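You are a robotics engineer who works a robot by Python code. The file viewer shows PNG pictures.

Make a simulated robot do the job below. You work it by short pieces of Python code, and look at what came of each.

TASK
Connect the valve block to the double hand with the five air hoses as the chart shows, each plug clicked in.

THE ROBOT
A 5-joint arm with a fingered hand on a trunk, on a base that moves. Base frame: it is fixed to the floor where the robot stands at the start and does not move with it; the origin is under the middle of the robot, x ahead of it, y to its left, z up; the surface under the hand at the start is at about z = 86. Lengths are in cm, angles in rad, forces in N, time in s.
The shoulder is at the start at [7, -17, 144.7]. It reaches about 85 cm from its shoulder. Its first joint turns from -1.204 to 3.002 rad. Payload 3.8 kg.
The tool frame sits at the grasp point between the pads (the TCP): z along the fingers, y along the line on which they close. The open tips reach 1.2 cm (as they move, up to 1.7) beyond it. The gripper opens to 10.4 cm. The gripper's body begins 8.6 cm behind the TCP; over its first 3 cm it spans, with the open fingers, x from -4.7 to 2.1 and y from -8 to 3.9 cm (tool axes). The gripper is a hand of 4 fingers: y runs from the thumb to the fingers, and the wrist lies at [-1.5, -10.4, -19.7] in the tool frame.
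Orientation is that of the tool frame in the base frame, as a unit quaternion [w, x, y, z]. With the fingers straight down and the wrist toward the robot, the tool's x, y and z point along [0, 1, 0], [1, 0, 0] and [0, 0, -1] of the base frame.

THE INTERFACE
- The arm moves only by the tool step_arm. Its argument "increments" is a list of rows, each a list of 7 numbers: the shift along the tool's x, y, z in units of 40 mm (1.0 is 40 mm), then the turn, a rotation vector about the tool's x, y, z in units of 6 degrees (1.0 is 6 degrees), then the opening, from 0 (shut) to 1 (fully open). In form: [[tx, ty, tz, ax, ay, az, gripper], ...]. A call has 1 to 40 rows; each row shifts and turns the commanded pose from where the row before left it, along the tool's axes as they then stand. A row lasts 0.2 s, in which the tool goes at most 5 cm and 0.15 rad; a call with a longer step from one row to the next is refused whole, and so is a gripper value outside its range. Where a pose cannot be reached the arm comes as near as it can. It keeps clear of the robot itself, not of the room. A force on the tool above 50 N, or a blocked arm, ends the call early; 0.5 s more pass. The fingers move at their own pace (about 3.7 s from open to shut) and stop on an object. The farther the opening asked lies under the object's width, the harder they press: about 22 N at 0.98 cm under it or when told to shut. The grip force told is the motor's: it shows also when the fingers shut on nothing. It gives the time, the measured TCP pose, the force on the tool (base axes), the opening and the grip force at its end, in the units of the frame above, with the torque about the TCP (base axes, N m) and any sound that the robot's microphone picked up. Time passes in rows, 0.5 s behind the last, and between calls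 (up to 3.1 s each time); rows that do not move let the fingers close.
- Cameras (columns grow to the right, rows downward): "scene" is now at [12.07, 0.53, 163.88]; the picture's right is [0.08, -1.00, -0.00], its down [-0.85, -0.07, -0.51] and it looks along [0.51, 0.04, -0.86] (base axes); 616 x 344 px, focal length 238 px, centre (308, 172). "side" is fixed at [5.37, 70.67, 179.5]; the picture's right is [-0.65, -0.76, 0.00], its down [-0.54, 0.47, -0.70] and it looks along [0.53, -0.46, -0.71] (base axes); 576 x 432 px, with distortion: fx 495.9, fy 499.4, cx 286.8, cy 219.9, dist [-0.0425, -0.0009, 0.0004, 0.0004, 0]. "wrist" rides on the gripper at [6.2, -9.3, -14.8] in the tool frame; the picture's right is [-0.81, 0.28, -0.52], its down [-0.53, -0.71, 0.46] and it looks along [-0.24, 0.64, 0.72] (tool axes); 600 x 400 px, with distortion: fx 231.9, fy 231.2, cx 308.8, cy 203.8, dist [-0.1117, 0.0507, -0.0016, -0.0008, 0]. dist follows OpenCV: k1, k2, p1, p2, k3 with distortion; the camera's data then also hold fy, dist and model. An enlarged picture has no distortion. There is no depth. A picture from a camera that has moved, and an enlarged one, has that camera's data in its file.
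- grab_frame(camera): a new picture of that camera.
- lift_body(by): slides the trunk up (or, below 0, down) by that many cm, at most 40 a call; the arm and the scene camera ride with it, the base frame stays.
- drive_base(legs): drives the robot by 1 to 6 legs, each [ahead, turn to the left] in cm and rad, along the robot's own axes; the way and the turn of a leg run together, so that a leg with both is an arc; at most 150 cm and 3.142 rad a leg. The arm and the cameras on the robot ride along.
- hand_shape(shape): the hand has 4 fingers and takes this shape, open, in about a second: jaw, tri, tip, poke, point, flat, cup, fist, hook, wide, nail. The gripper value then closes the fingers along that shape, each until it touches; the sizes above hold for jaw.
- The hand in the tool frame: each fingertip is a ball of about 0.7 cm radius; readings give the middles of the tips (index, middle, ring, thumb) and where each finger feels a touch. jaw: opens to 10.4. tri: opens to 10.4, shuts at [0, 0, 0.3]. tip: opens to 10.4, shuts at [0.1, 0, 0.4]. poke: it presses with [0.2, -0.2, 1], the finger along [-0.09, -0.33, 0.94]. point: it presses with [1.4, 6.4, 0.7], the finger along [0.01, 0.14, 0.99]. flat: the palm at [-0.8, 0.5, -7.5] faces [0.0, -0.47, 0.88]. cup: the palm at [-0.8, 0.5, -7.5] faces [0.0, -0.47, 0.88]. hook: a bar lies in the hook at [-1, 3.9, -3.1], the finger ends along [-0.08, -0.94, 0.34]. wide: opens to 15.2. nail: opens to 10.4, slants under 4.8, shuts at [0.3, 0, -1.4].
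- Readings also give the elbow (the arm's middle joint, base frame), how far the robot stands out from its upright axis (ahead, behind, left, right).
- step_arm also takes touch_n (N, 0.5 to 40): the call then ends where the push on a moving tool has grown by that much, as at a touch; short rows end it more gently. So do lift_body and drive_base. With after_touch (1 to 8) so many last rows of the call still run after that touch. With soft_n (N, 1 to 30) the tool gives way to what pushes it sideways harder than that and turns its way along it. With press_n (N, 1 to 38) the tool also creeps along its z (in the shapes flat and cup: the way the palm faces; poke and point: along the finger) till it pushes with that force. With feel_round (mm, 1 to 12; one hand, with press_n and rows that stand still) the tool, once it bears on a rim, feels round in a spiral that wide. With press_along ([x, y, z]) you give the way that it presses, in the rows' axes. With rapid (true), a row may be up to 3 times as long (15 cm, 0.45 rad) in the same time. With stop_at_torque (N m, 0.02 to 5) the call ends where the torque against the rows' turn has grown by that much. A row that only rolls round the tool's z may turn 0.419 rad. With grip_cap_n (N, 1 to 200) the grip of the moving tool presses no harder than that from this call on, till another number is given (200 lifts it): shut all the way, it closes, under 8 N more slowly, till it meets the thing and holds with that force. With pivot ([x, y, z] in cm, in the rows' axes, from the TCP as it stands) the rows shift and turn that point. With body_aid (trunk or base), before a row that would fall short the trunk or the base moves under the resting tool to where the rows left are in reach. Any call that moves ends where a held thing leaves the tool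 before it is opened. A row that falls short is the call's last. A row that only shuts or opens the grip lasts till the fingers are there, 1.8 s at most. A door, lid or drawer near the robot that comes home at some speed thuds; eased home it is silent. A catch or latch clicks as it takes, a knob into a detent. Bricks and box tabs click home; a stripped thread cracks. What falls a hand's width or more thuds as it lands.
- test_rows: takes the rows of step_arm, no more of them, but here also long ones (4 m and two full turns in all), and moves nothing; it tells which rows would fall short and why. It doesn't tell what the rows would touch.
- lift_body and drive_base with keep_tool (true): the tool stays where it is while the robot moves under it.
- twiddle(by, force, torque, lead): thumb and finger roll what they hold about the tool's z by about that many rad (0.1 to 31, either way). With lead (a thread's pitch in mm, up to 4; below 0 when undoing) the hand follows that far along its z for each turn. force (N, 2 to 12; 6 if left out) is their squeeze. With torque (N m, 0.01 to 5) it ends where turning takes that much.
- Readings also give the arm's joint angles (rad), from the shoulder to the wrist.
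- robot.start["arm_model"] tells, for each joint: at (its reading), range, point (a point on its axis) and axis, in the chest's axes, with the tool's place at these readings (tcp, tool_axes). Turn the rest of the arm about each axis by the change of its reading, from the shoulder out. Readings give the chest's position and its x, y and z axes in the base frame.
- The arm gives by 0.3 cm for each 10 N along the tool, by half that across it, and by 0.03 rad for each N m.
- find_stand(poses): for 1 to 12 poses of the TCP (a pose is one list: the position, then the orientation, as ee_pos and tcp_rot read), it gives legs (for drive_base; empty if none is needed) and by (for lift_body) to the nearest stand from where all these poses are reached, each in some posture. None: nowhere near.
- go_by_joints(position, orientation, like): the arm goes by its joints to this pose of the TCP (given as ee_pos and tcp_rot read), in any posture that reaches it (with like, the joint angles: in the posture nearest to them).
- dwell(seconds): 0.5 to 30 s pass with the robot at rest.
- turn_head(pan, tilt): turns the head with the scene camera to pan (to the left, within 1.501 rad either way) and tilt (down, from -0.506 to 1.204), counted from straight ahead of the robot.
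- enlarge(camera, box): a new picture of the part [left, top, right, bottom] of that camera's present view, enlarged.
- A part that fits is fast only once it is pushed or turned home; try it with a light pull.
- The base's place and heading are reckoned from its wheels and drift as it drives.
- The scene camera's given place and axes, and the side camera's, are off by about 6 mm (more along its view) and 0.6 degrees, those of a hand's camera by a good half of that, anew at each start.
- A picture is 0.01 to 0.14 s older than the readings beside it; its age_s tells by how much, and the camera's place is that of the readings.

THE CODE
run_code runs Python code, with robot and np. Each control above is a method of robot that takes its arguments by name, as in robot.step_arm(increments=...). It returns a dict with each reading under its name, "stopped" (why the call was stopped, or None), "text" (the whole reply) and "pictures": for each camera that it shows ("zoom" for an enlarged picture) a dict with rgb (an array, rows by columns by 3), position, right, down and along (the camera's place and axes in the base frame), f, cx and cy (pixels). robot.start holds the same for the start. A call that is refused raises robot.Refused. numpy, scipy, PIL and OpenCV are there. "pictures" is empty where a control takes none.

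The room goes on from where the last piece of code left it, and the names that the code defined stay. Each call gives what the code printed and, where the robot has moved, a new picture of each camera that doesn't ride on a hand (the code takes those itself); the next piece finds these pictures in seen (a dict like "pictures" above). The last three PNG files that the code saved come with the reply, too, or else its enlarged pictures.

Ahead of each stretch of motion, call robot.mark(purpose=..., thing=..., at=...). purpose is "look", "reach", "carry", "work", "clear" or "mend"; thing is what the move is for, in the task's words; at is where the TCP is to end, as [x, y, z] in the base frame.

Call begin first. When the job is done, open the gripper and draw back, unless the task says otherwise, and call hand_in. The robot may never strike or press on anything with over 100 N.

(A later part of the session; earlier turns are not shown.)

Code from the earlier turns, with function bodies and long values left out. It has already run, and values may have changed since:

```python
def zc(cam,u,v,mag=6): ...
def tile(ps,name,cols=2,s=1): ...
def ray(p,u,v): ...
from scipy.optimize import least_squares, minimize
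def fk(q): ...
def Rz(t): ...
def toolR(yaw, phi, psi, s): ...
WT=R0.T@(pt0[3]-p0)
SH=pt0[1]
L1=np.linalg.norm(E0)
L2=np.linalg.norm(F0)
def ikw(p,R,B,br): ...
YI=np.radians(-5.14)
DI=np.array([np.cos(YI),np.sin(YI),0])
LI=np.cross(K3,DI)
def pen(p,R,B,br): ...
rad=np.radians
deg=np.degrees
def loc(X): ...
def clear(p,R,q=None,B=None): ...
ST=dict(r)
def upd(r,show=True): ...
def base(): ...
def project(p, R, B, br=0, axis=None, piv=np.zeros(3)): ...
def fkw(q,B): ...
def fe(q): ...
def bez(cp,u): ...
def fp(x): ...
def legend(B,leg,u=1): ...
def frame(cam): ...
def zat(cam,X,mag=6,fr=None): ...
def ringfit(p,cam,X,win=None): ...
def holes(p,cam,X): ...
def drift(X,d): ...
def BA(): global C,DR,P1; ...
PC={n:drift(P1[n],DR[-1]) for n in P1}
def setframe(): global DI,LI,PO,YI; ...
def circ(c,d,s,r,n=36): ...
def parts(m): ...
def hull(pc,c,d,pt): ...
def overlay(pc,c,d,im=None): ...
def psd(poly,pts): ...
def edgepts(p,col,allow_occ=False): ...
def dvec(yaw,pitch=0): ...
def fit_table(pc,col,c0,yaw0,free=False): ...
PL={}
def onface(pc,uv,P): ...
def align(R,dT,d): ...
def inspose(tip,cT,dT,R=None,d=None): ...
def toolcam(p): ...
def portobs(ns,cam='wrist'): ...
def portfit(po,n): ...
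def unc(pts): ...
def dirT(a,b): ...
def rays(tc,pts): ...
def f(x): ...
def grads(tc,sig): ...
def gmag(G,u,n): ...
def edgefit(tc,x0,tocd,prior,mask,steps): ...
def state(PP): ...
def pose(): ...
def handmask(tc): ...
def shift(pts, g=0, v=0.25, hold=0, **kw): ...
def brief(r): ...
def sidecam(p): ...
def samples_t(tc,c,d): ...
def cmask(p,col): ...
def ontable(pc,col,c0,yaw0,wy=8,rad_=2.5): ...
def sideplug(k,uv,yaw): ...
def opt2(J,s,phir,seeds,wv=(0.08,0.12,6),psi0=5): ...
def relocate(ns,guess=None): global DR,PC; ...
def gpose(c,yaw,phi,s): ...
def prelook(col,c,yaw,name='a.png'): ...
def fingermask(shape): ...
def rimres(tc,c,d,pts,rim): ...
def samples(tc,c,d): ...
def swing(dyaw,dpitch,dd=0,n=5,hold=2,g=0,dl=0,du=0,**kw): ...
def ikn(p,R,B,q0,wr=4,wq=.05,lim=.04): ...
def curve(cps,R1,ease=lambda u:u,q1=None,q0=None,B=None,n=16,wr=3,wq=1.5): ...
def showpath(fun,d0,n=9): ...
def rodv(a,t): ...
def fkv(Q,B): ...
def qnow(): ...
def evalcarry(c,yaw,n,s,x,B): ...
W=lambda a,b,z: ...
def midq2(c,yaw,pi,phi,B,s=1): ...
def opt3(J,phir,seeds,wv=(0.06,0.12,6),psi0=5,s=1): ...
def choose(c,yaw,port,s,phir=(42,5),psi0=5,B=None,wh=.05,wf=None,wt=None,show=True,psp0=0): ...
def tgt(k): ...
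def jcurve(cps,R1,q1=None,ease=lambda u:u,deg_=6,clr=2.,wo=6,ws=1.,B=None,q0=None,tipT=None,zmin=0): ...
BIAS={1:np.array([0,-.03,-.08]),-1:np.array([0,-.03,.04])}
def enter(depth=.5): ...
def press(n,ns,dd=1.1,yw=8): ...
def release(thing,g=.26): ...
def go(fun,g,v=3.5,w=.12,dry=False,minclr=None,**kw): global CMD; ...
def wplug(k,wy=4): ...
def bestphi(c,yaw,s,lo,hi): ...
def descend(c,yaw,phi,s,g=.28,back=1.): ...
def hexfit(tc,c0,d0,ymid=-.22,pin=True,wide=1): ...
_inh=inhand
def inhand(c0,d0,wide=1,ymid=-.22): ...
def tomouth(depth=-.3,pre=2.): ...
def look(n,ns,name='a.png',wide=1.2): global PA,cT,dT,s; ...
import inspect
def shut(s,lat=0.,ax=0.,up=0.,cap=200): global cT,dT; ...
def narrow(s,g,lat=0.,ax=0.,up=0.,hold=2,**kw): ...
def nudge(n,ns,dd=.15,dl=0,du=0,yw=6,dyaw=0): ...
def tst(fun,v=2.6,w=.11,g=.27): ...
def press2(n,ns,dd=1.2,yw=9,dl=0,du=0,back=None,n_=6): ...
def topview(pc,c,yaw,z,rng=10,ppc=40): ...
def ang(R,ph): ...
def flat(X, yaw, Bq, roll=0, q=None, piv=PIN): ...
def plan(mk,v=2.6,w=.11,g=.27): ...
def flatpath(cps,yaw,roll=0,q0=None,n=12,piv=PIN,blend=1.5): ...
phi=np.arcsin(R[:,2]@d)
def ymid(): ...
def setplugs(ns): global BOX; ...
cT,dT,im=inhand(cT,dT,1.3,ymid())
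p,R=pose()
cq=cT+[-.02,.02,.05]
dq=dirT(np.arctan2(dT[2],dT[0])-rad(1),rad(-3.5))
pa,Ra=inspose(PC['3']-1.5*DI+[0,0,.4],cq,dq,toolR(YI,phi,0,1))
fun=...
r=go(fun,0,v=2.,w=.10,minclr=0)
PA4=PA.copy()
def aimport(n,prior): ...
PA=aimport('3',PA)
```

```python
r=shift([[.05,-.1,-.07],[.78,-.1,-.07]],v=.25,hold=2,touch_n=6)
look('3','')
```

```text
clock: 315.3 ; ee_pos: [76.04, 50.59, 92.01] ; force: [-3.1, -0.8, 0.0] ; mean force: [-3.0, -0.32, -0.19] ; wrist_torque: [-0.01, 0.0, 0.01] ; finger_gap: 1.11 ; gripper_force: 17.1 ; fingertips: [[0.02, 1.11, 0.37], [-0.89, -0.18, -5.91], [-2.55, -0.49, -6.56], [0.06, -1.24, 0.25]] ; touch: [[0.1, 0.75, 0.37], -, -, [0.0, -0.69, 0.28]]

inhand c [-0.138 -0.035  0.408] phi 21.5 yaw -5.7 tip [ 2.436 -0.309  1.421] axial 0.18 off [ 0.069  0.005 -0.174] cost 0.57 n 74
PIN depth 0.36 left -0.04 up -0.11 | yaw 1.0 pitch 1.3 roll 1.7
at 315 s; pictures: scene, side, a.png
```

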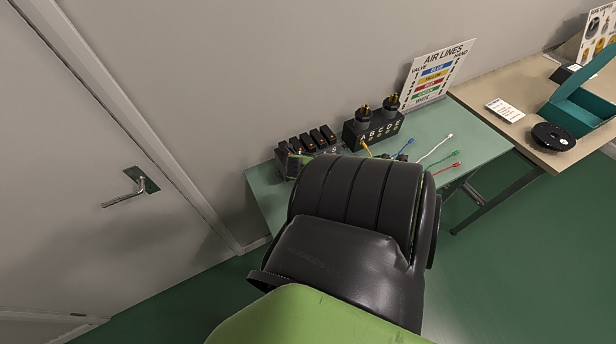

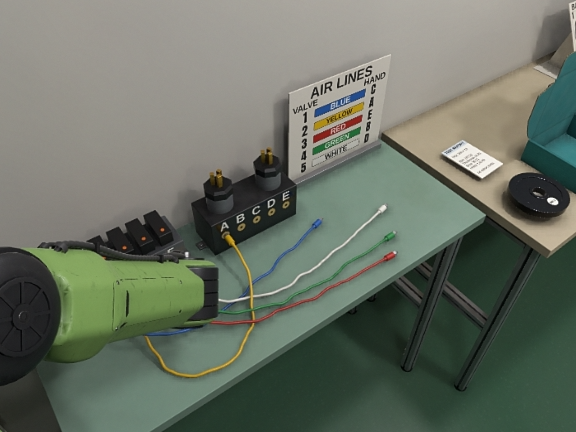

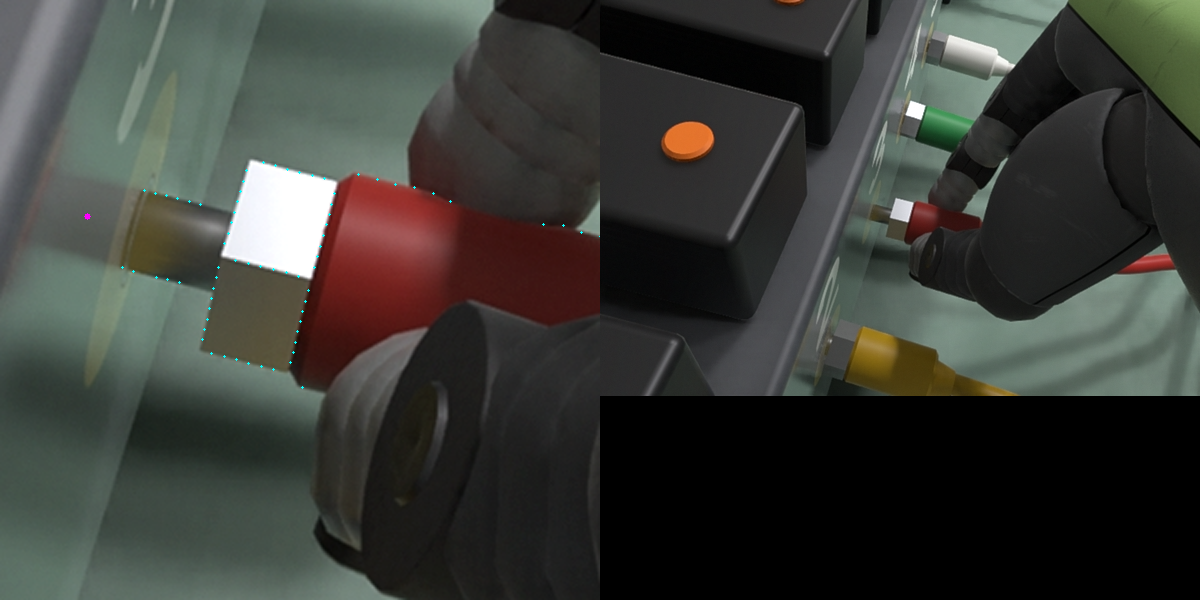

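```python
def pull(r,back=10):
    sg=int(np.sign(dT[0]));F=np.array(r.get('mean force',r['force']))@DI
    return swing(back*sg,0,dd=(F-4.5)/12,du=-.12,n=6,hold=2)
def press2(n,ns,dd=1.2,yw=9,dl=0,du=0,back=10,n_=6):
    sg=int(np.sign(dT[0]))
    r=swing(-yw*sg,0,dd=dd,dl=dl,du=du,n=n_,hold=2)
    if r.get('heard'): pull(r,back)
    else: print('NO SNAP')
    look(n,ns)
press2('3','',dd=1.25,yw=9,dl=.04,du=.08)
```

```text
rows 8 qmin [-0.268  0.69   1.254 -1.466  2.599] qmax [-0.158  0.715  1.352 -1.392  2.623] dq 0.02 hand clr -0.26 arm clr 6.5 e 0.0
clock: 317.2 ; ee_pos: [76.62, 50.7, 92.23] ; force: [-13.2, 1.9, 1.2] ; mean force: [-12.98, 2.13, 1.69] ; wrist_torque: [0.03, 0.03, 0.04] ; finger_gap: 1.05 ; gripper_force: 22.1 ; fingertips: [[0.02, 1.11, 0.37], [-0.89, -0.18, -5.91], [-2.55, -0.49, -6.56], [-0.41, -1.11, 0.27]] ; touch: [[0.05, 0.66, 0.43], -, -, [-0.29, -0.74, 0.43]]
F axial -13.1 left 1.0 up 1.7
NO SNAP

inhand c [-0.394  0.048  0.344] phi 22.7 yaw -16.0 tip [ 2.072 -0.717  1.375] axial 0.46 off [ 0.09   0.003 -0.213] cost 0.48 n 50
PIN depth 0.74 left 0.01 up 0.03 | yaw 2.1 pitch -0.2 roll 2.4
at 317 s; pictures: scene, side, a.png
```

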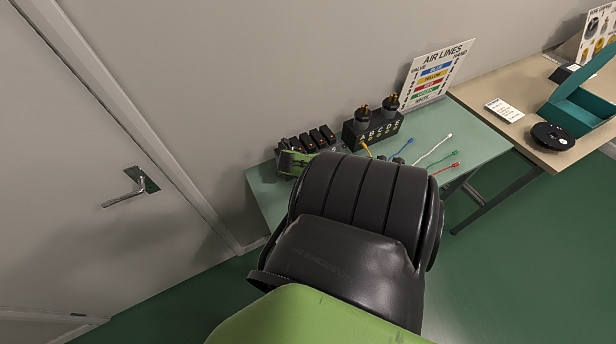

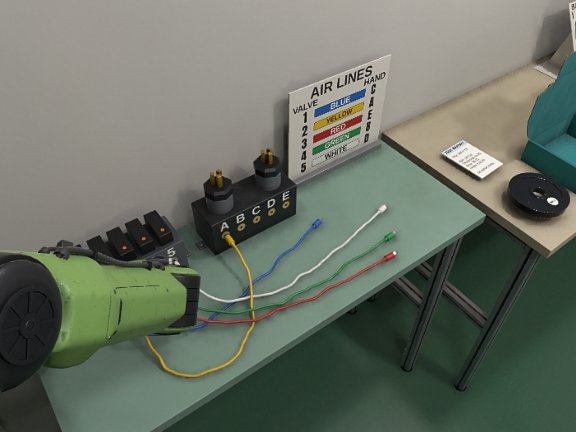

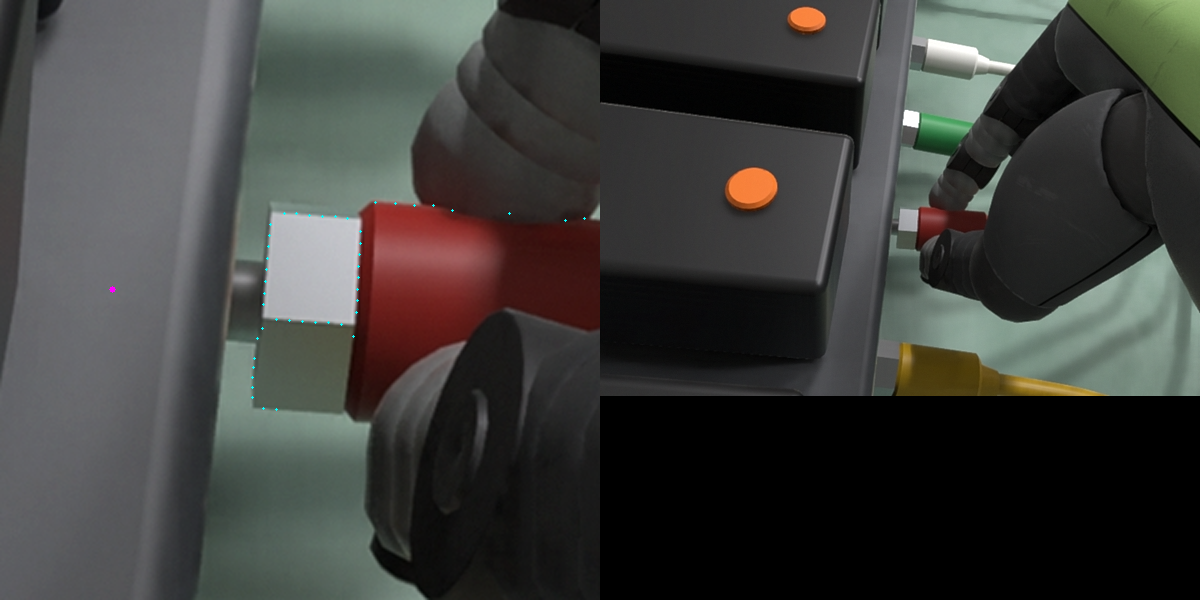

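```python
def nudge(n,ns,dd=.15,dl=0,du=0,back=10,dyaw=0):
    r=swing(dyaw,0,dd=dd,dl=dl,du=du,n=3,hold=2)
    if r.get('heard'): pull(r,back)
    else: print('NO SNAP')
    look(n,ns)
nudge('3','',dd=.2,dl=.1,du=.03,back=11)
```

```text
rows 5 qmin [-0.166  0.692  1.268 -1.478  2.627] qmax [-0.162  0.692  1.271 -1.478  2.63 ] dq 0.0 hand clr -0.02 arm clr 6.9 e 0.0
clock: 318.3 ; ee_pos: [77.04, 50.71, 92.14] ; force: [-12.6, 0.7, 0.7] ; mean force: [-12.2, 0.88, 0.85] ; wrist_torque: [-0.02, 0.05, 0.0] ; finger_gap: 1.06 ; gripper_force: 22.1 ; fingertips: [[0.02, 1.11, 0.37], [-0.89, -0.18, -5.91], [-2.55, -0.49, -6.56], [-0.17, -1.1, 0.26]] ; touch: [[0.0, 0.75, 0.35], -, -, [-0.14, -0.62, 0.42]] ; heard: snap
F axial -12.2 left -0.2 up 0.8
rows 8 qmin [-0.318  0.697  1.292 -1.466  2.591] qmax [-0.19   0.729  1.399 -1.368  2.622] dq 0.03 hand clr -0.12 arm clr 7.2 e 0.0
clock: 320.0 ; ee_pos: [76.67, 50.82, 92.1] ; force: [4.1, -1.2, -2.6] ; mean force: [4.06, -0.93, -1.8] ; wrist_torque: [0.02, 0.0, 0.12] ; finger_gap: 1.07 ; gripper_force: 21.8 ; fingertips: [[0.02, 1.11, 0.37], [-0.89, -0.18, -5.91], [-2.55, -0.49, -6.56], [0.47, -1.13, 0.34]] ; touch: [[0.08, 0.72, 0.4], -, -, [0.48, -0.67, 0.4]]
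F axial 4.1 left -0.6 up -1.8

inhand c [-0.606 -0.037  0.429] phi 28.7 yaw -3.2 tip [ 1.83  -0.193  1.761] axial 0.56 off [ 0.217  0.002 -0.396] cost 0.92 n 51
PIN depth 0.33 left 0.24 up -0.44 | yaw 0.3 pitch -5.5 roll 1.1
at 320 s; pictures: scene, side, a.png
```

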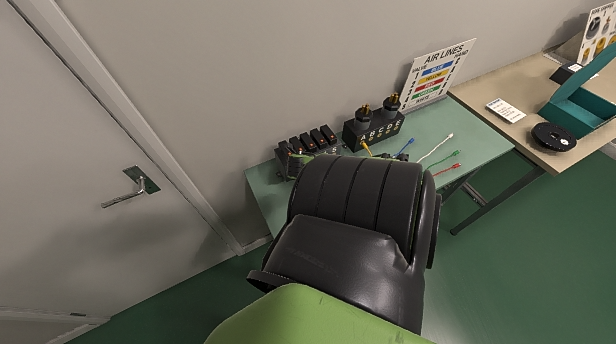

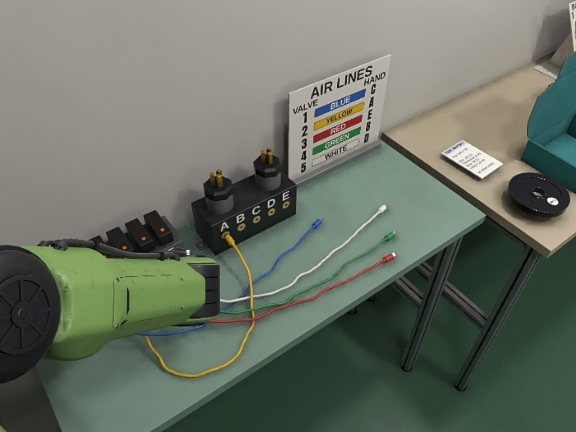

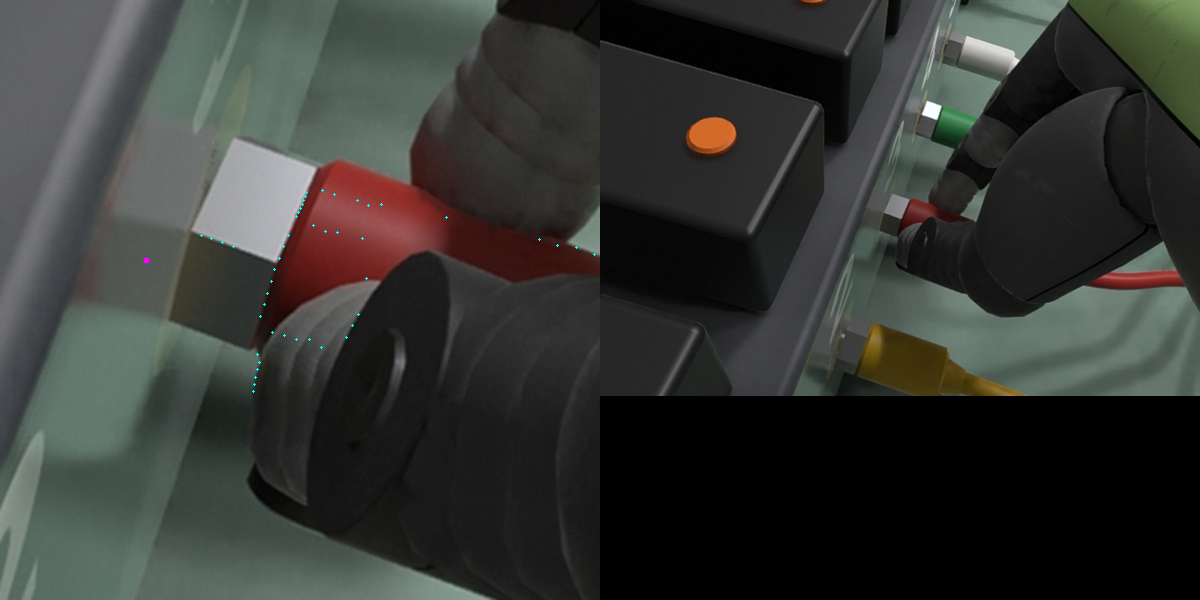

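```python
release('red hose, plug in valve port 3',g=.22)
ims=[sideplug('bR',(317,223),-65),sideplug('wR',(382,210),-70),sideplug('gR',(390,236),-75),sideplug('rR',(390,257),-85)]
tile(ims,'a.png',4,.8)
for k in ('bR','wR','gR','rR'): print(k,loc(PL[k][0]),deg(PL[k][1]))
tile([zc('side',320,260,2.2)],'b.png',1,1.8)
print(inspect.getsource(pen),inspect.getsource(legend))
```

```text
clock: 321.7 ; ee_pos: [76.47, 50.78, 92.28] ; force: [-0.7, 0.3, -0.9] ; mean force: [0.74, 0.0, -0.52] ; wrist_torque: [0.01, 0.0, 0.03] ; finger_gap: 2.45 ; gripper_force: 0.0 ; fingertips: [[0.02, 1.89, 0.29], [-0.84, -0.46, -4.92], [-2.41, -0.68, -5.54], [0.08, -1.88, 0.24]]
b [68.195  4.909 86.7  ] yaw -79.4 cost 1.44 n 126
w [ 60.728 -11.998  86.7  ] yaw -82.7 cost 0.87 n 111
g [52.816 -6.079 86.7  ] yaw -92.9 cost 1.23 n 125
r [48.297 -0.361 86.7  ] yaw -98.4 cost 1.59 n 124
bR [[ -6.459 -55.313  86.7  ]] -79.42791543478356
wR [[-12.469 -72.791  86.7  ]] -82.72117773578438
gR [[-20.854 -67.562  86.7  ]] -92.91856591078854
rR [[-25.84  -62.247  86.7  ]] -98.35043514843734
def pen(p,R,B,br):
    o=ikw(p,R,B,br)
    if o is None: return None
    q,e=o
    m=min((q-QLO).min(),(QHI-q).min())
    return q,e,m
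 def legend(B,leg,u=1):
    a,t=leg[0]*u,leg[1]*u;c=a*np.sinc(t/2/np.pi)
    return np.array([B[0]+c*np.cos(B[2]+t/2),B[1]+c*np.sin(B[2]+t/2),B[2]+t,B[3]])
at 322 s; pictures: scene, side, a.png, b.png
```

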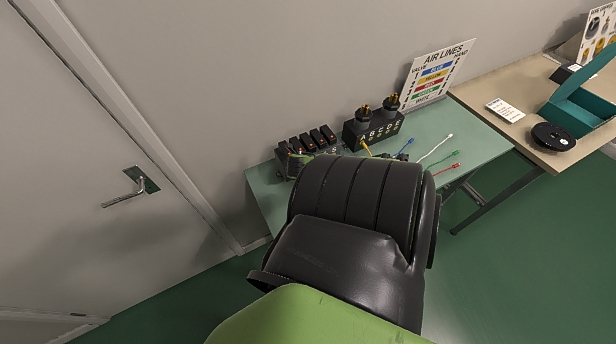

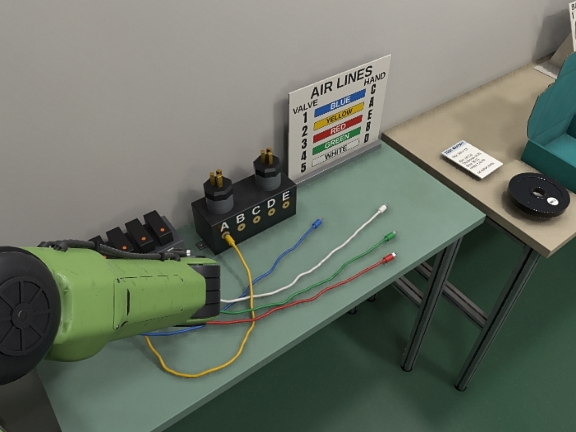

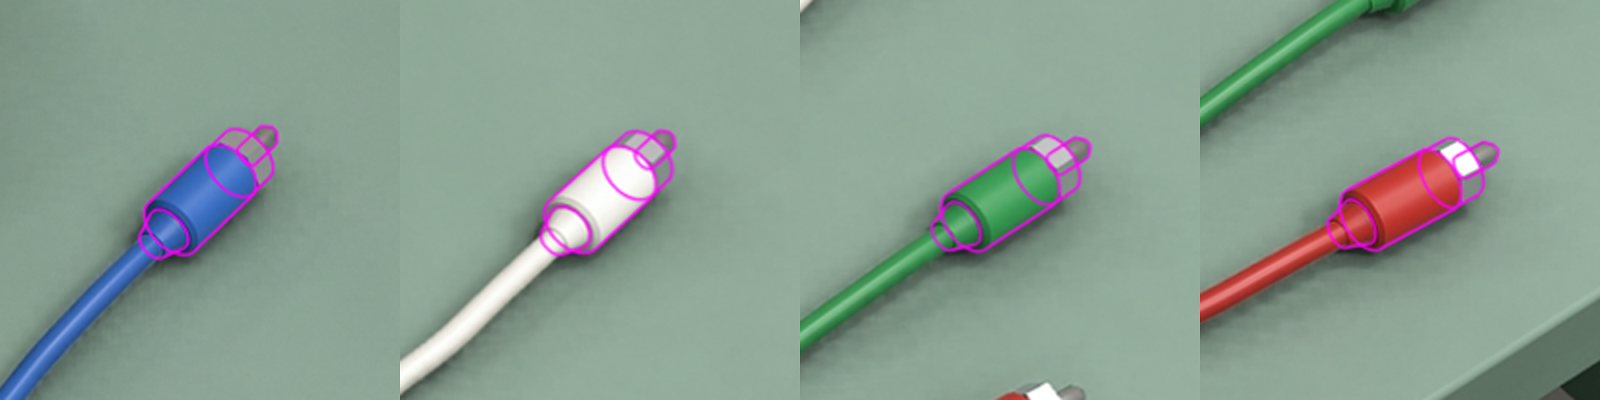

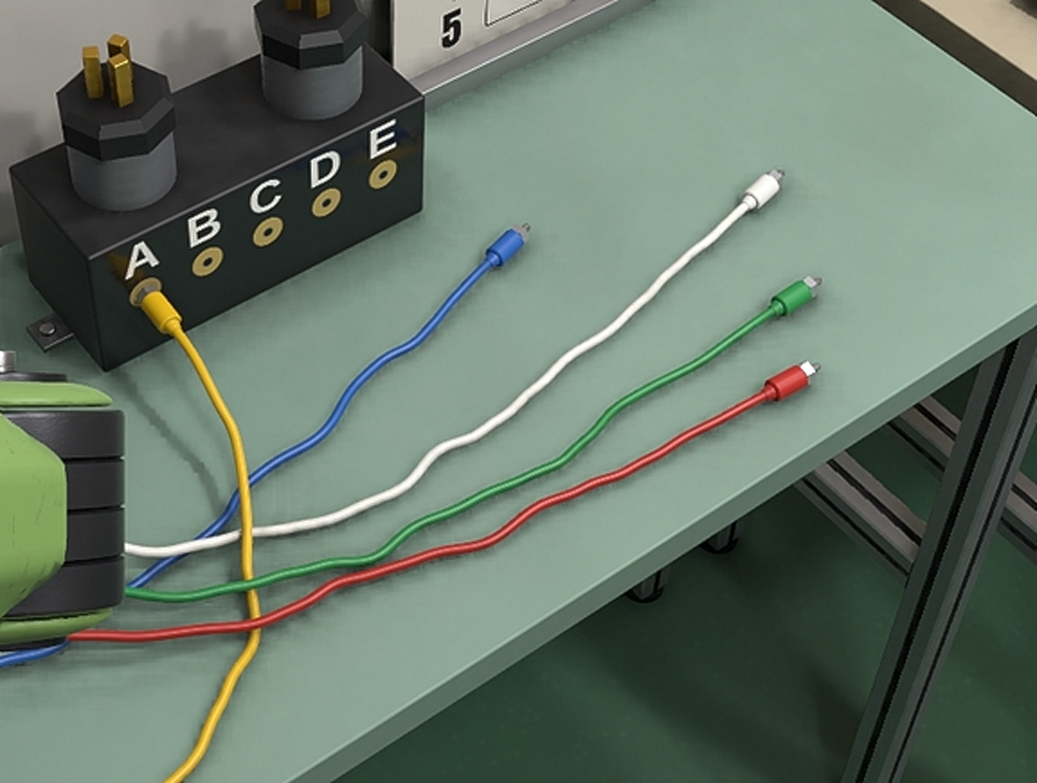

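```python
RJ=[('bR','C'),('gR','B'),('wR','D'),('rR','E')]
LEGS=np.array([[55.5,75],[45.7,-28],[26.5,-37.5]])
def res1(B,k,n,x,phir=(38,6),sh=False):
    c,yaw=PL[k];port=PC[n];r=[];s_=-1
    for i,(p,R) in enumerate([(c+[0,0,.3],toolR(yaw,x[0],x[1],s_)),(port-3*DI,toolR(YI,x[0],x[2],s_)),(port-1.5*DI,toolR(YI+rad(10),x[0],x[3],s_)),(c+[0,0,4],toolR(yaw,x[0],x[1],s_))]):
        o=pen(p,R,B,0)
        if o is None:
            w=Rz(B[2]).T@(p+R@WT-[B[0],B[1],B[3]])-SH;r+=[30+np.linalg.norm(w)-L1-L2,30];continue
        r+=[o[1]*300*(i<3),max(0,(.13 if i<3 else .06)-o[2])*50+max(0,.5-o[0][2])*20]
        if sh and i in(0,2): print('   ',o[0].round(2),round(o[1],4),end='')
    m=midq2(c,yaw,port-2*DI,x[0],B,s_)
    if sh: print('  mid %.2f'%m,k,deg(x[:4]).round(1),B[3].round(1))
    return r+[max(0,m-.95)*60,(x[0]-rad(phir[0]))/rad(phir[1]),x[1]/rad(1.5),(x[2]-rad(3))/rad(12),(x[3]-rad(3))/rad(12),max(0,B[3]-148.3)*10]
def fst(x,sh=False,jobs=RJ):
    r=[]
    for j,(k,n) in enumerate(jobs):
        y=x[3+5*j:8+5*j];r+=res1(np.r_[x[:3],y[4]],k,n,y,sh=sh)
    hs=x[7::5]
    return np.r_[r,np.maximum(0,35-np.linalg.norm(LEGS-x[:2],axis=1))*2,max(0,loc(np.r_[x[:2],0])[0][0]+31+25)*2,np.diff(hs)*.12]
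for B0_ in ([4,-9,1.42],[8,5,1.2],[10,25,.9],[5,-20,1.6]):
    so=least_squares(fst,np.r_[B0_,[.7,0,.05,.05,141]*4],x_scale=np.r_[5,5,.1,[.1,.1,.1,.1,5]*4],max_nfev=50)
    print(so.x[:3],so.cost);fst(so.x,True)
```

```text
[  3.976 -10.714   1.611] 1.0457174841115027
    [-0.23  0.76  0.98 -1.24  1.18] -0.0    [-0.41  0.95  0.9   0.06  0.37] 0.0  mid 0.82 bR [38.5  0.   3.9  0.7] 145.9
    [-0.55  0.6   1.45 -1.64  1.52] 0.0    [-0.15  0.85  0.65  0.18  0.16] 0.0001  mid 0.74 gR [42.1 -0.2  3.7 -4. ] 147.1
    [-0.74  0.7   1.32 -1.21  1.58] 0.0    [-0.46  0.92  0.85  0.12  0.35] -0.0  mid 0.80 wR [37.2 -0.1  6.9  3.5] 148.3
    [-0.47  0.54  1.54 -1.74  1.63] -0.0001    [-0.67  1.01  0.99  0.05  0.51] -0.0  mid 0.84 rR [34.2  0.3 10.   9. ] 147.2
[  3.976 -10.714   1.611] 1.0457174864061114
    [-0.23  0.76  0.98 -1.24  1.18] -0.0    [-0.41  0.95  0.9   0.06  0.37] 0.0  mid 0.82 bR [38.5  0.   3.9  0.7] 145.9
    [-0.55  0.6   1.45 -1.64  1.52] 0.0    [-0.15  0.85  0.65  0.18  0.16] 0.0001  mid 0.74 gR [42.1 -0.2  3.7 -4. ] 147.1
    [-0.74  0.7   1.32 -1.21  1.58] 0.0    [-0.46  0.92  0.85  0.12  0.35] -0.0  mid 0.80 wR [37.2 -0.1  6.9  3.5] 148.3
    [-0.47  0.54  1.54 -1.74  1.63] -0.0001    [-0.67  1.01  0.99  0.05  0.51] -0.0  mid 0.84 rR [34.2  0.3 10.   9. ] 147.2
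[19.048 -3.337  1.853] 1016.3242390569563
    [-0.81  0.62  1.49 -1.37  1.77] 0.0004    [-1.04  1.02  1.54 -0.57  0.76] -0.0001  mid 0.73 bR [34.1 -1.7 22.3 26. ] 148.3
    [-0.93  0.35  1.84 -1.78  1.79] -0.0009    [-1.03  1.13  1.67 -0.83  0.69] -0.0001  mid 0.78 gR [45.4  4.  23.8 29.3] 144.0
    [-1.03  0.43  1.62 -1.45  1.63] -0.0027    [-1.02  0.94  1.68 -0.97  0.35] -0.0003  mid 0.62 wR [49.9  9.  37.6 44.2] 145.9
    [-1.06  0.39  2.29 -1.91  2.1 ] 0.0008  mid 0.98 rR [27.7  3.3 21.1 29.3] 136.6
[  3.976 -10.714   1.611] 1.0457174844993518
    [-0.23  0.76  0.98 -1.24  1.18] -0.0    [-0.41  0.95  0.9   0.06  0.37] 0.0  mid 0.82 bR [38.5  0.   3.9  0.7] 145.9
    [-0.55  0.6   1.45 -1.64  1.52] 0.0    [-0.15  0.85  0.65  0.18  0.16] 0.0001  mid 0.74 gR [42.1 -0.2  3.7 -4. ] 147.1
    [-0.74  0.7   1.32 -1.21  1.58] 0.0    [-0.46  0.92  0.85  0.12  0.35] -0.0  mid 0.80 wR [37.2 -0.1  6.9  3.5] 148.3
    [-0.47  0.54  1.54 -1.74  1.63] -0.0001    [-0.67  1.01  0.99  0.05  0.51] -0.0  mid 0.84 rR [34.2  0.3 10.   9. ] 147.2
at 322 s; pictures: none, as the robot has not moved
```

```python
h0=base()[3];print(base())
def ex(y): return np.r_[y[:3],np.c_[y[3:].reshape(4,4),[min(h0,148.3)]*4].ravel()]
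y0=np.r_[so.x[:3],so.x[3:].reshape(4,5)[:,:4].ravel()]
so2=least_squares(lambda y:fst(ex(y)),y0,x_scale=np.r_[5,5,.1,[.1]*16]);print(so2.x[:3],so2.cost);fst(ex(so2.x),True)
for BS in (np.r_[so2.x[:3],h0],):
  for n in 'BCDE':
    for a in (28,32,36,40):
        dq=dirT(np.pi-rad(a),0);D=Rz(rad(12))@DI
        try:
            pi_,Ri=project(PC[n]+1.2*DI,align(toolR(YI,rad(a),0,-1),dq,D),BS,axis=D,piv=np.array([.2,0,.45])+2.78*dq)
            cl=clear(pi_,Ri);print(n,a,deg(np.arcsin(Ri[2,1])).round(1),ikw(pi_,Ri,BS,0)[0].round(2),cl[:15].round(1))
        except Exception as e: print(n,a,'x')
```

```text
[ 21.36   83.81    0.618 148.36 ]
[ 4.454 -9.485  1.631] 1.2735246967190876
    [-0.25  0.73  0.91 -1.13  1.24] -0.0001    [-0.37  0.9   0.75  0.2   0.35] 0.0  mid 0.79 bR [36.5  0.3  4.  -0.9] 148.3
    [-0.59  0.58  1.43 -1.58  1.57] 0.0    [-0.18  0.84  0.63  0.2   0.19] 0.0  mid 0.74 gR [40.9 -0.2  4.6 -2.6] 148.3
    [-0.8   0.7   1.34 -1.17  1.64] 0.0001    [-0.54  0.95  0.9   0.08  0.42] -0.0  mid 0.81 wR [36.1 -0.2  8.5  6.4] 148.3
    [-0.51  0.53  1.52 -1.69  1.67] -0.0    [-0.69  0.99  0.97  0.06  0.5 ] -0.0  mid 0.82 rR [33.8  0.2 11.6 10.7] 148.3
B 28 x
B 32 x
B 36 11.5 [-0.1   0.84  0.38  0.54  0.25] [ 1.5  2.7  6.9  3.   1.7  0.7  1.8  4.1  0.5  2.   3.3  3.7  4.1 10.   5. ]
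B 40 3.6 [-0.23  0.86  0.65  0.25  0.22] [ 1.1  2.   6.4  3.4  2.   1.2  2.2  5.   0.7  2.3  4.   4.8  5.3 10.5  6.8]
C 28 3.1 [-0.31  0.92  0.59  0.42  0.44] [ 1.9  3.5  6.4  2.4  1.3  0.2  1.2  3.   0.4  1.5  2.9  2.5  2.8 10.9  4.9]
C 32 11.6 [-0.27  0.86  0.46  0.59  0.39] [ 1.9  3.6  6.6  2.6  1.5  0.4  1.5  3.4  0.4  1.7  2.9  2.9  3.2 10.7  5.5]
C 36 0.7 [-0.41  0.91  0.77  0.23  0.36] [ 2.1  4.   7.1  3.1  1.9  0.9  1.9  4.5  0.6  2.1  3.7  4.2  4.6 11.7  6.6]
C 40 -5.3 [-0.43  0.92  0.87  0.06  0.29] [ 2.2  4.2  7.6  3.6  2.2  1.4  2.3  5.3  0.7  2.5  4.3  5.2  5.8 12.   7.9]
D 28 6.2 [-0.47  0.92  0.62  0.52  0.51] [ 1.9  3.4  6.3  2.4  1.3  0.1  1.2  2.9  0.4  1.5  2.8  2.4  3.4 12.   7.1]
D 32 -2.2 [-0.56  0.96  0.83  0.25  0.48] [ 2.   3.8  6.8  2.9  1.6  0.6  1.5  3.9  0.5  1.9  3.5  3.5  4.2 12.5  7.5]
D 36 -7.6 [-0.59  0.97  0.93  0.08  0.42] [ 2.2  4.1  7.2  3.3  2.   1.1  1.9  4.7  0.7  2.3  4.1  4.5  5.2 13.   8.3]
D 40 -12.5 [-0.59  0.96  1.   -0.05  0.33] [ 2.3  4.3  7.7  3.7  2.2  1.5  2.4  5.5  0.8  2.6  4.6  5.5  6.2 13.1  9.1]
E 28 -4.8 [-0.69  0.99  0.85  0.3   0.58] [ 1.9  3.6  6.4  2.5  1.4  0.3  1.1  3.3  0.5  1.9  3.6  3.1  5.2 14.3  9.2]
E 32 -10.1 [-0.72  1.    0.96  0.13  0.53] [ 2.1  3.9  6.9  3.   1.7  0.8  1.6  4.2  0.6  2.2  4.   3.9  5.6 14.5  9.4]
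E 36 -14.6 [-0.73  1.01  1.04 -0.01  0.46] [ 2.2  4.1  7.3  3.4  2.   1.2  2.   5.   0.7  2.4  4.4  4.8  6.2 14.4  9.9]
E 40 -18.9 [-0.72  1.    1.09 -0.14  0.36] [ 2.3  4.4  7.8  3.8  2.3  1.6  2.5  5.4  0.8  2.7  4.8  5.7  6.9 13.9 10.5]
at 322 s; pictures: none, as the robot has not moved
```

```python
RJ=[('gR','B'),('bR','C'),('wR','D'),('rR','E')]
def res1(B,k,n,x,phir=(44,2.5),sh=False):
    c,yaw=PL[k];port=PC[n];r=[];s_=-1
    for i,(p,R) in enumerate([(c+[0,0,.3],toolR(yaw,x[0],x[1],s_)),(port-3*DI,toolR(YI,x[0]-rad(4),x[2],s_)),(port-1.5*DI,toolR(YI+rad(11),x[0]-rad(4),x[3],s_)),(c+[0,0,4],toolR(yaw,x[0],x[1],s_))]):
        o=pen(p,R,B,0)
        if o is None:
            w=Rz(B[2]).T@(p+R@WT-[B[0],B[1],B[3]])-SH;r+=[30+np.linalg.norm(w)-L1-L2,30];continue
        r+=[o[1]*300*(i<3),max(0,(.13 if i<3 else .06)-o[2])*50+max(0,.7-o[0][2])*20]
        if sh and i in(0,2): print('   ',o[0].round(2),round(o[1],4),end='')
    m=midq2(c,yaw,port-2*DI,x[0],B,s_)
    if sh: print('  mid %.2f'%m,k,deg(x[:4]).round(1),B[3].round(1))
    return r+[max(0,m-.95)*60,(x[0]-rad(phir[0]))/rad(phir[1]),x[1]/rad(1.5),(x[2]-rad(3))/rad(10),(x[3]-rad(3))/rad(10),max(0,B[3]-148.3)*10]
f_=lambda x,sh=False:fst(x,sh,RJ)
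so=least_squares(f_,np.r_[4,-9,1.5,[.77,0,.05,.05,143]*4],x_scale=np.r_[5,5,.1,[.1,.1,.1,.1,5]*4],max_nfev=50)
print(so.x[:3],so.cost);f_(so.x,True)
BS=np.r_[so.x[:3],so.x[7]];XS=so.x[3:].reshape(4,5)
B0_=base()
def two(x): return legend(legend(B0_,x[:2]),x[2:])
sl_=least_squares(lambda x:np.r_[(two(x)-BS)[:3]*[1,1,50],(x[0]+14)*.01],[-10,.7,-88,.2]);print(sl_.x,sl_.cost)
```

```text
[  3.543 -11.083   1.613] 2.691548661582547
    [-0.52  0.61  1.44 -1.72  1.47] 0.0001    [-0.19  0.88  0.7   0.18  0.21] 0.0001  mid 0.75 gR [46.  -0.6  2.5 -4.8] 145.7
    [-0.22  0.79  1.03 -1.35  1.12] -0.0    [-0.52  1.05  1.02 -0.03  0.45] -0.0  mid 0.84 bR [43.5  0.1  4.5  3.5] 143.2
    [-0.69  0.7   1.3  -1.31  1.48] 0.0    [-0.49  0.95  0.91  0.04  0.34] -0.0  mid 0.79 wR [43.4 -0.   8.7  6.5] 147.2
    [-0.39  0.54  1.48 -1.84  1.51] -0.0001    [-0.72  1.06  1.08 -0.07  0.48] -0.0001  mid 0.82 rR [42.   0.8 12.9 13.7] 145.9
[-14.      0.675 -84.619   0.32 ] 1.988915557288476e-28
at 322 s; pictures: none, as the robot has not moved
```

```python
setplugs('12345A')
c,yaw=PL['gR'];phi=rad(46)
pe=c-2*dvec(yaw)+[0,0,6.5]
qh=ikn(pe,toolR(yaw,phi,0,-1),BS,np.array([-.52,.61,1.44,-1.72,1.47]),wr=8,wq=.01);print(qh)
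ph_,Rh=fkw(qh,base());print(loc(ph_))
legs=[sl_.x[:2].tolist(),sl_.x[2:].tolist()]
for Bq in [legend(B0_,legs[0],u) for u in np.linspace(0,1,5)]+[legend(legend(B0_,legs[0]),legs[1],u) for u in np.linspace(.125,1,8)]:
    P,R=fkw(qh,Bq);h_,a_=clear(P,R,qh,Bq);print(Bq[:3].round(2),loc(P)[0].round(1),h_.min().round(1),a_.min().round(1),np.linalg.norm(LEGS-Bq[:2],axis=1).min().round(1),loc(np.r_[Bq[:2],0])[0][0].round(1))
p,R=pose()
fun=plan(lambda q0:jcurve([p+[-.5,0,5],W(-8,-9.5,99),ph_],Rh,q1=qh,clr=2.6,wo=4,zmin=93.5,ease=lambda u:np.clip((u-.1)/.9,0,1),q0=q0),g=.22)
showpath(fun,np.array([1.,0,0]),11)
```

```text
[-0.575  0.691  1.669 -1.932  1.469]
[[-23.979 -15.341  95.808]]
[21.36 83.81  0.62] [-24.  -15.3  95.8] 8.5 15.1 35.3 -59.8
[18.69 81.55  0.79] [-21.1 -11.3  95.8] 8.5 15.9 37.4 -62.3
[16.44 78.88  0.96] [-19.   -6.9  95.8] 7.8 17.1 39.3 -64.3
[14.67 75.86  1.12] [-17.6  -2.1  95.8] 7.1 17.1 40.8 -65.8
[13.43 72.59  1.29] [-17.1   2.8  95.8] 7.0 17.2 42.1 -66.7
[10.74 62.36  1.33] [-18.8  -5.6  95.8] 7.9 17.1 46.5 -68.6
[ 8.45 52.04  1.37] [-20.1 -14.1  95.8] 8.5 17.1 52.4 -70.0
[ 6.59 41.63  1.41] [-21.1 -22.7  95.8] 8.5 17.1 59.2 -71.0
[ 5.13 31.15  1.45] [-21.8 -31.2  95.8] 8.5 17.2 66.8 -71.5
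[ 4.1  20.62  1.49] [-22.1 -39.8  95.8] 8.5 17.3 62.3 -71.7
[ 3.49 10.07  1.53] [-22.  -48.4  95.8] 8.5 17.4 52.8 -71.4
[ 3.31 -0.51  1.57] [-21.7 -57.   95.8] 8.5 17.4 43.7 -70.7
[  3.54 -11.08   1.61] [-20.9 -65.6  95.8] 8.5 17.4 35.0 -69.5
17 every row is in reach fingertips at the last pose, as now bent (base frame): [[54.8, 44.5, 95.7], [56.1, 48.6,
[-2.  -8.9 92.2] [-0.3   0.73  1.4  -1.36  2.59] [-7. 23.  1.] -0.5
[-2.3 -8.8 93.9] [-0.31  0.75  1.46 -1.46  2.53] [-5. 21.  4.] 0.5
[-2.8 -9.  95.1] [-0.29  0.75  1.48 -1.57  2.43] [-2. 16.  9.] 1.5
[-3.8 -9.2 96.2] [-0.25  0.75  1.47 -1.69  2.29] [-1.  8. 13.] 2.5
[-5.4 -9.4 97.1] [-0.22  0.75  1.47 -1.81  2.13] [-0. -1. 16.] 3.5
[-7.3 -9.6 97.6] [-0.22  0.74  1.49 -1.88  1.98] [  3. -10.  17.] 4.7
[ -9.5 -10.3  97.7] [-0.27  0.75  1.53 -1.91  1.84] [  8. -18.  16.] 4.8
[-12.2 -11.3  97.4] [-0.34  0.75  1.58 -1.91  1.73] [ 14. -26.  14.] 5.7
[-15.6 -12.4  97. ] [-0.42  0.74  1.63 -1.92  1.63] [ 19. -33.  12.] 7.4
[-19.5 -13.8  96.6] [-0.49  0.72  1.65 -1.94  1.55] [ 22. -41.   9.] 9.1
[-24.  -15.3  95.8] [-0.57  0.69  1.67 -1.93  1.47] [ 28. -48.   5.] 8.5
at 322 s; pictures: scene, side
```

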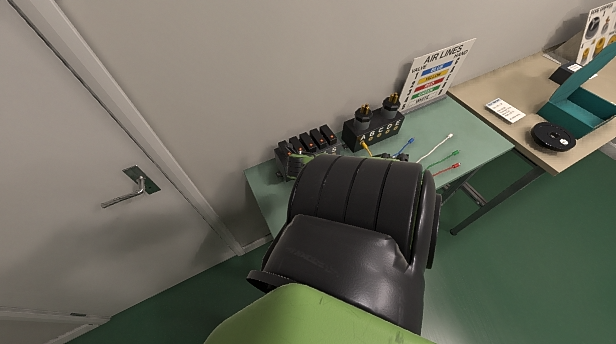

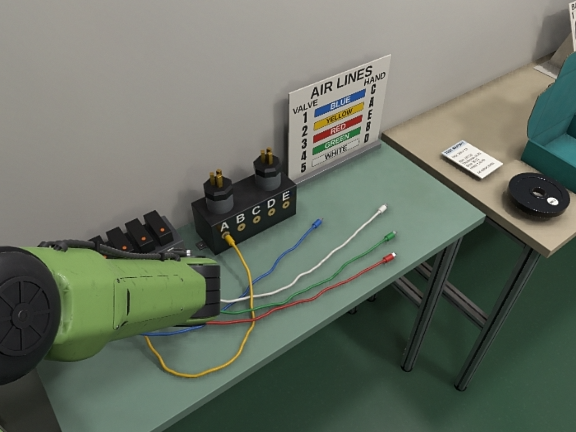

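```python
robot.mark(purpose='clear',thing='red hose, plug in valve port 3',at=ph_.round(1).tolist())
r=go(fun,lambda u:np.where(u<.4,.22,.27),v=2.4,w=.11,minclr=-.6)
tile([zat('wrist',PC['3']-3*DI,3),frame('wrist')],'b.png',2,1.2)
robot.mark(purpose='reach',thing='green hose, hand-side plug',at=(c+[0,0,.4]).round(1).tolist())
r=upd(robot.drive_base(legs=legs),False);brief(r);print(base(),ST['robot x, y, heading'] if 'robot x, y, heading' in ST else '')
tile([frame('wrist'),frame('scene')],'a.png',2,1.3)
```

```text
rows 17 qmin [-0.575  0.691  1.424 -1.946  1.469] qmax [-0.216  0.755  1.669 -1.401  2.573] dq 0.1 hand clr -0.23 arm clr 9.4 e 0.0
clock: 325.7 ; ee_pos: [53.93, 46.08, 95.73] ; force: [-0.2, -0.4, 1.5] ; wrist_torque: [-0.04, 0.01, 0.01] ; finger_gap: 2.94 ; gripper_force: 0.1 ; fingertips: [[-0.03, 2.09, 0.42], [-0.86, -0.53, -4.75], [-2.51, -0.72, -5.52], [-0.01, -2.14, 0.32]]
err [-0.214 -0.272 -0.218] [-0.057  0.342  0.086]
clock: 332.2 ; ee_pos: [51.87, -4.84, 95.72] ; force: [0.3, 0.2, 0.1] ; wrist_torque: [-0.03, 0.03, 0.0] ; finger_gap: 2.94 ; gripper_force: 0.0 ; fingertips: [[-0.03, 2.09, 0.42], [-0.86, -0.53, -4.75], [-2.51, -0.72, -5.52], [-0.01, -2.14, 0.32]]
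[  2.42 -10.88   1.6  148.44] [2.2, -11.22, 1.597]
at 332 s; pictures: scene, side, b.png, a.png
```

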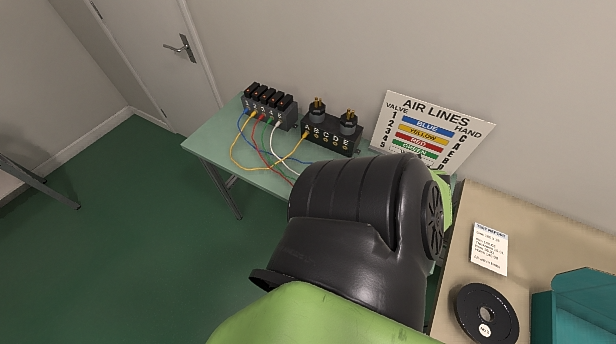

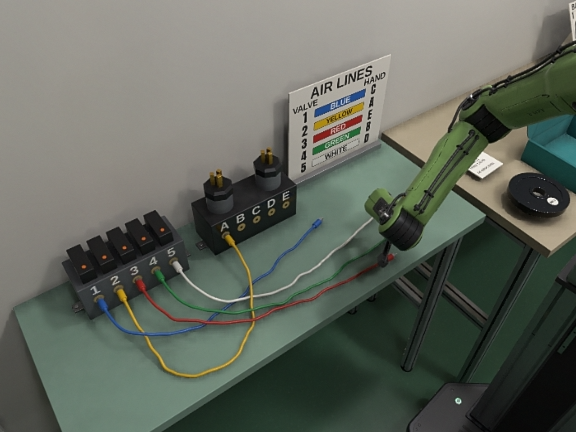

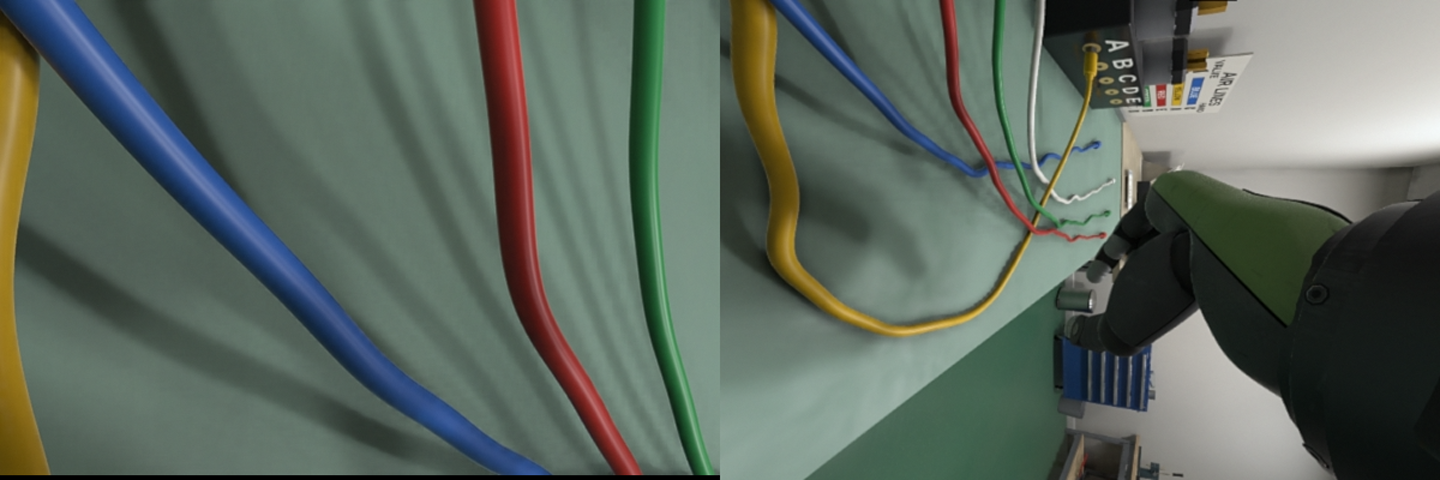

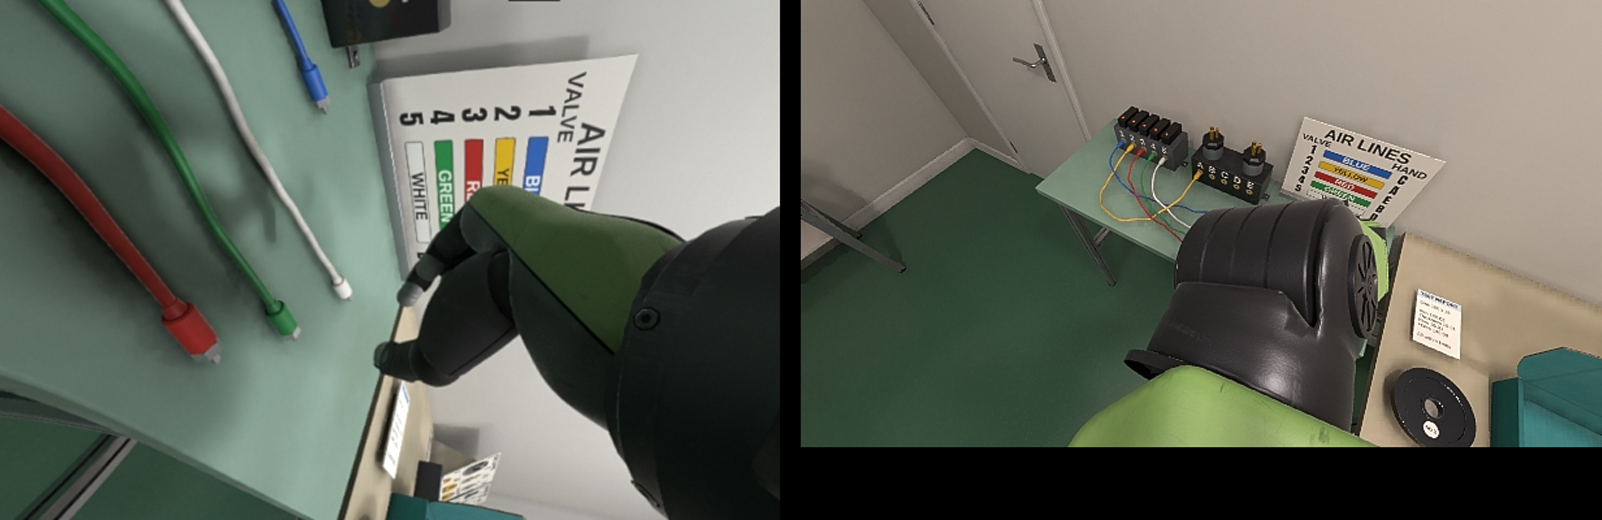

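```python
print(DR[-4:])
relocate('BCDE')
print(PC['B'],PC['E'],deg(YI))
ims=[wplug(k) for k in ('gR','rR','wR','bR')]
tile(ims,'a.png',2,.9)
```

```text
[[ 0.074 -0.891 -0.803]
 [ 0.282 -0.658  0.284]
 [ 0.189 -0.696  0.147]
 [ 0.206 -0.769  0.202]]
['B', 'C', 'D', 'E'] [-0.479 -0.9   -0.602] 0.1577903848372273
[75.591 22.868 91.413] [74.257  9.421 91.413] -5.654579752003867
g [52.024 -6.052 86.7  ] yaw -93.9 cost 0.52 n 124
was [51.778 -5.963 86.7  ] -93.7
r [47.537 -0.207 86.7  ] yaw -99.1 cost 0.54 n 105
was [47.34  -0.183 86.7  ] -99.2
w [ 59.901 -12.131  86.7  ] yaw -84.3 cost 0.98 n 125
was [ 59.607 -11.992  86.7  ] -83.5
b [67.686  4.842 86.7  ] yaw -81.2 cost 0.76 n 125
was [67.31   4.808 86.7  ] -80.2
at 332 s; pictures: a.png
```

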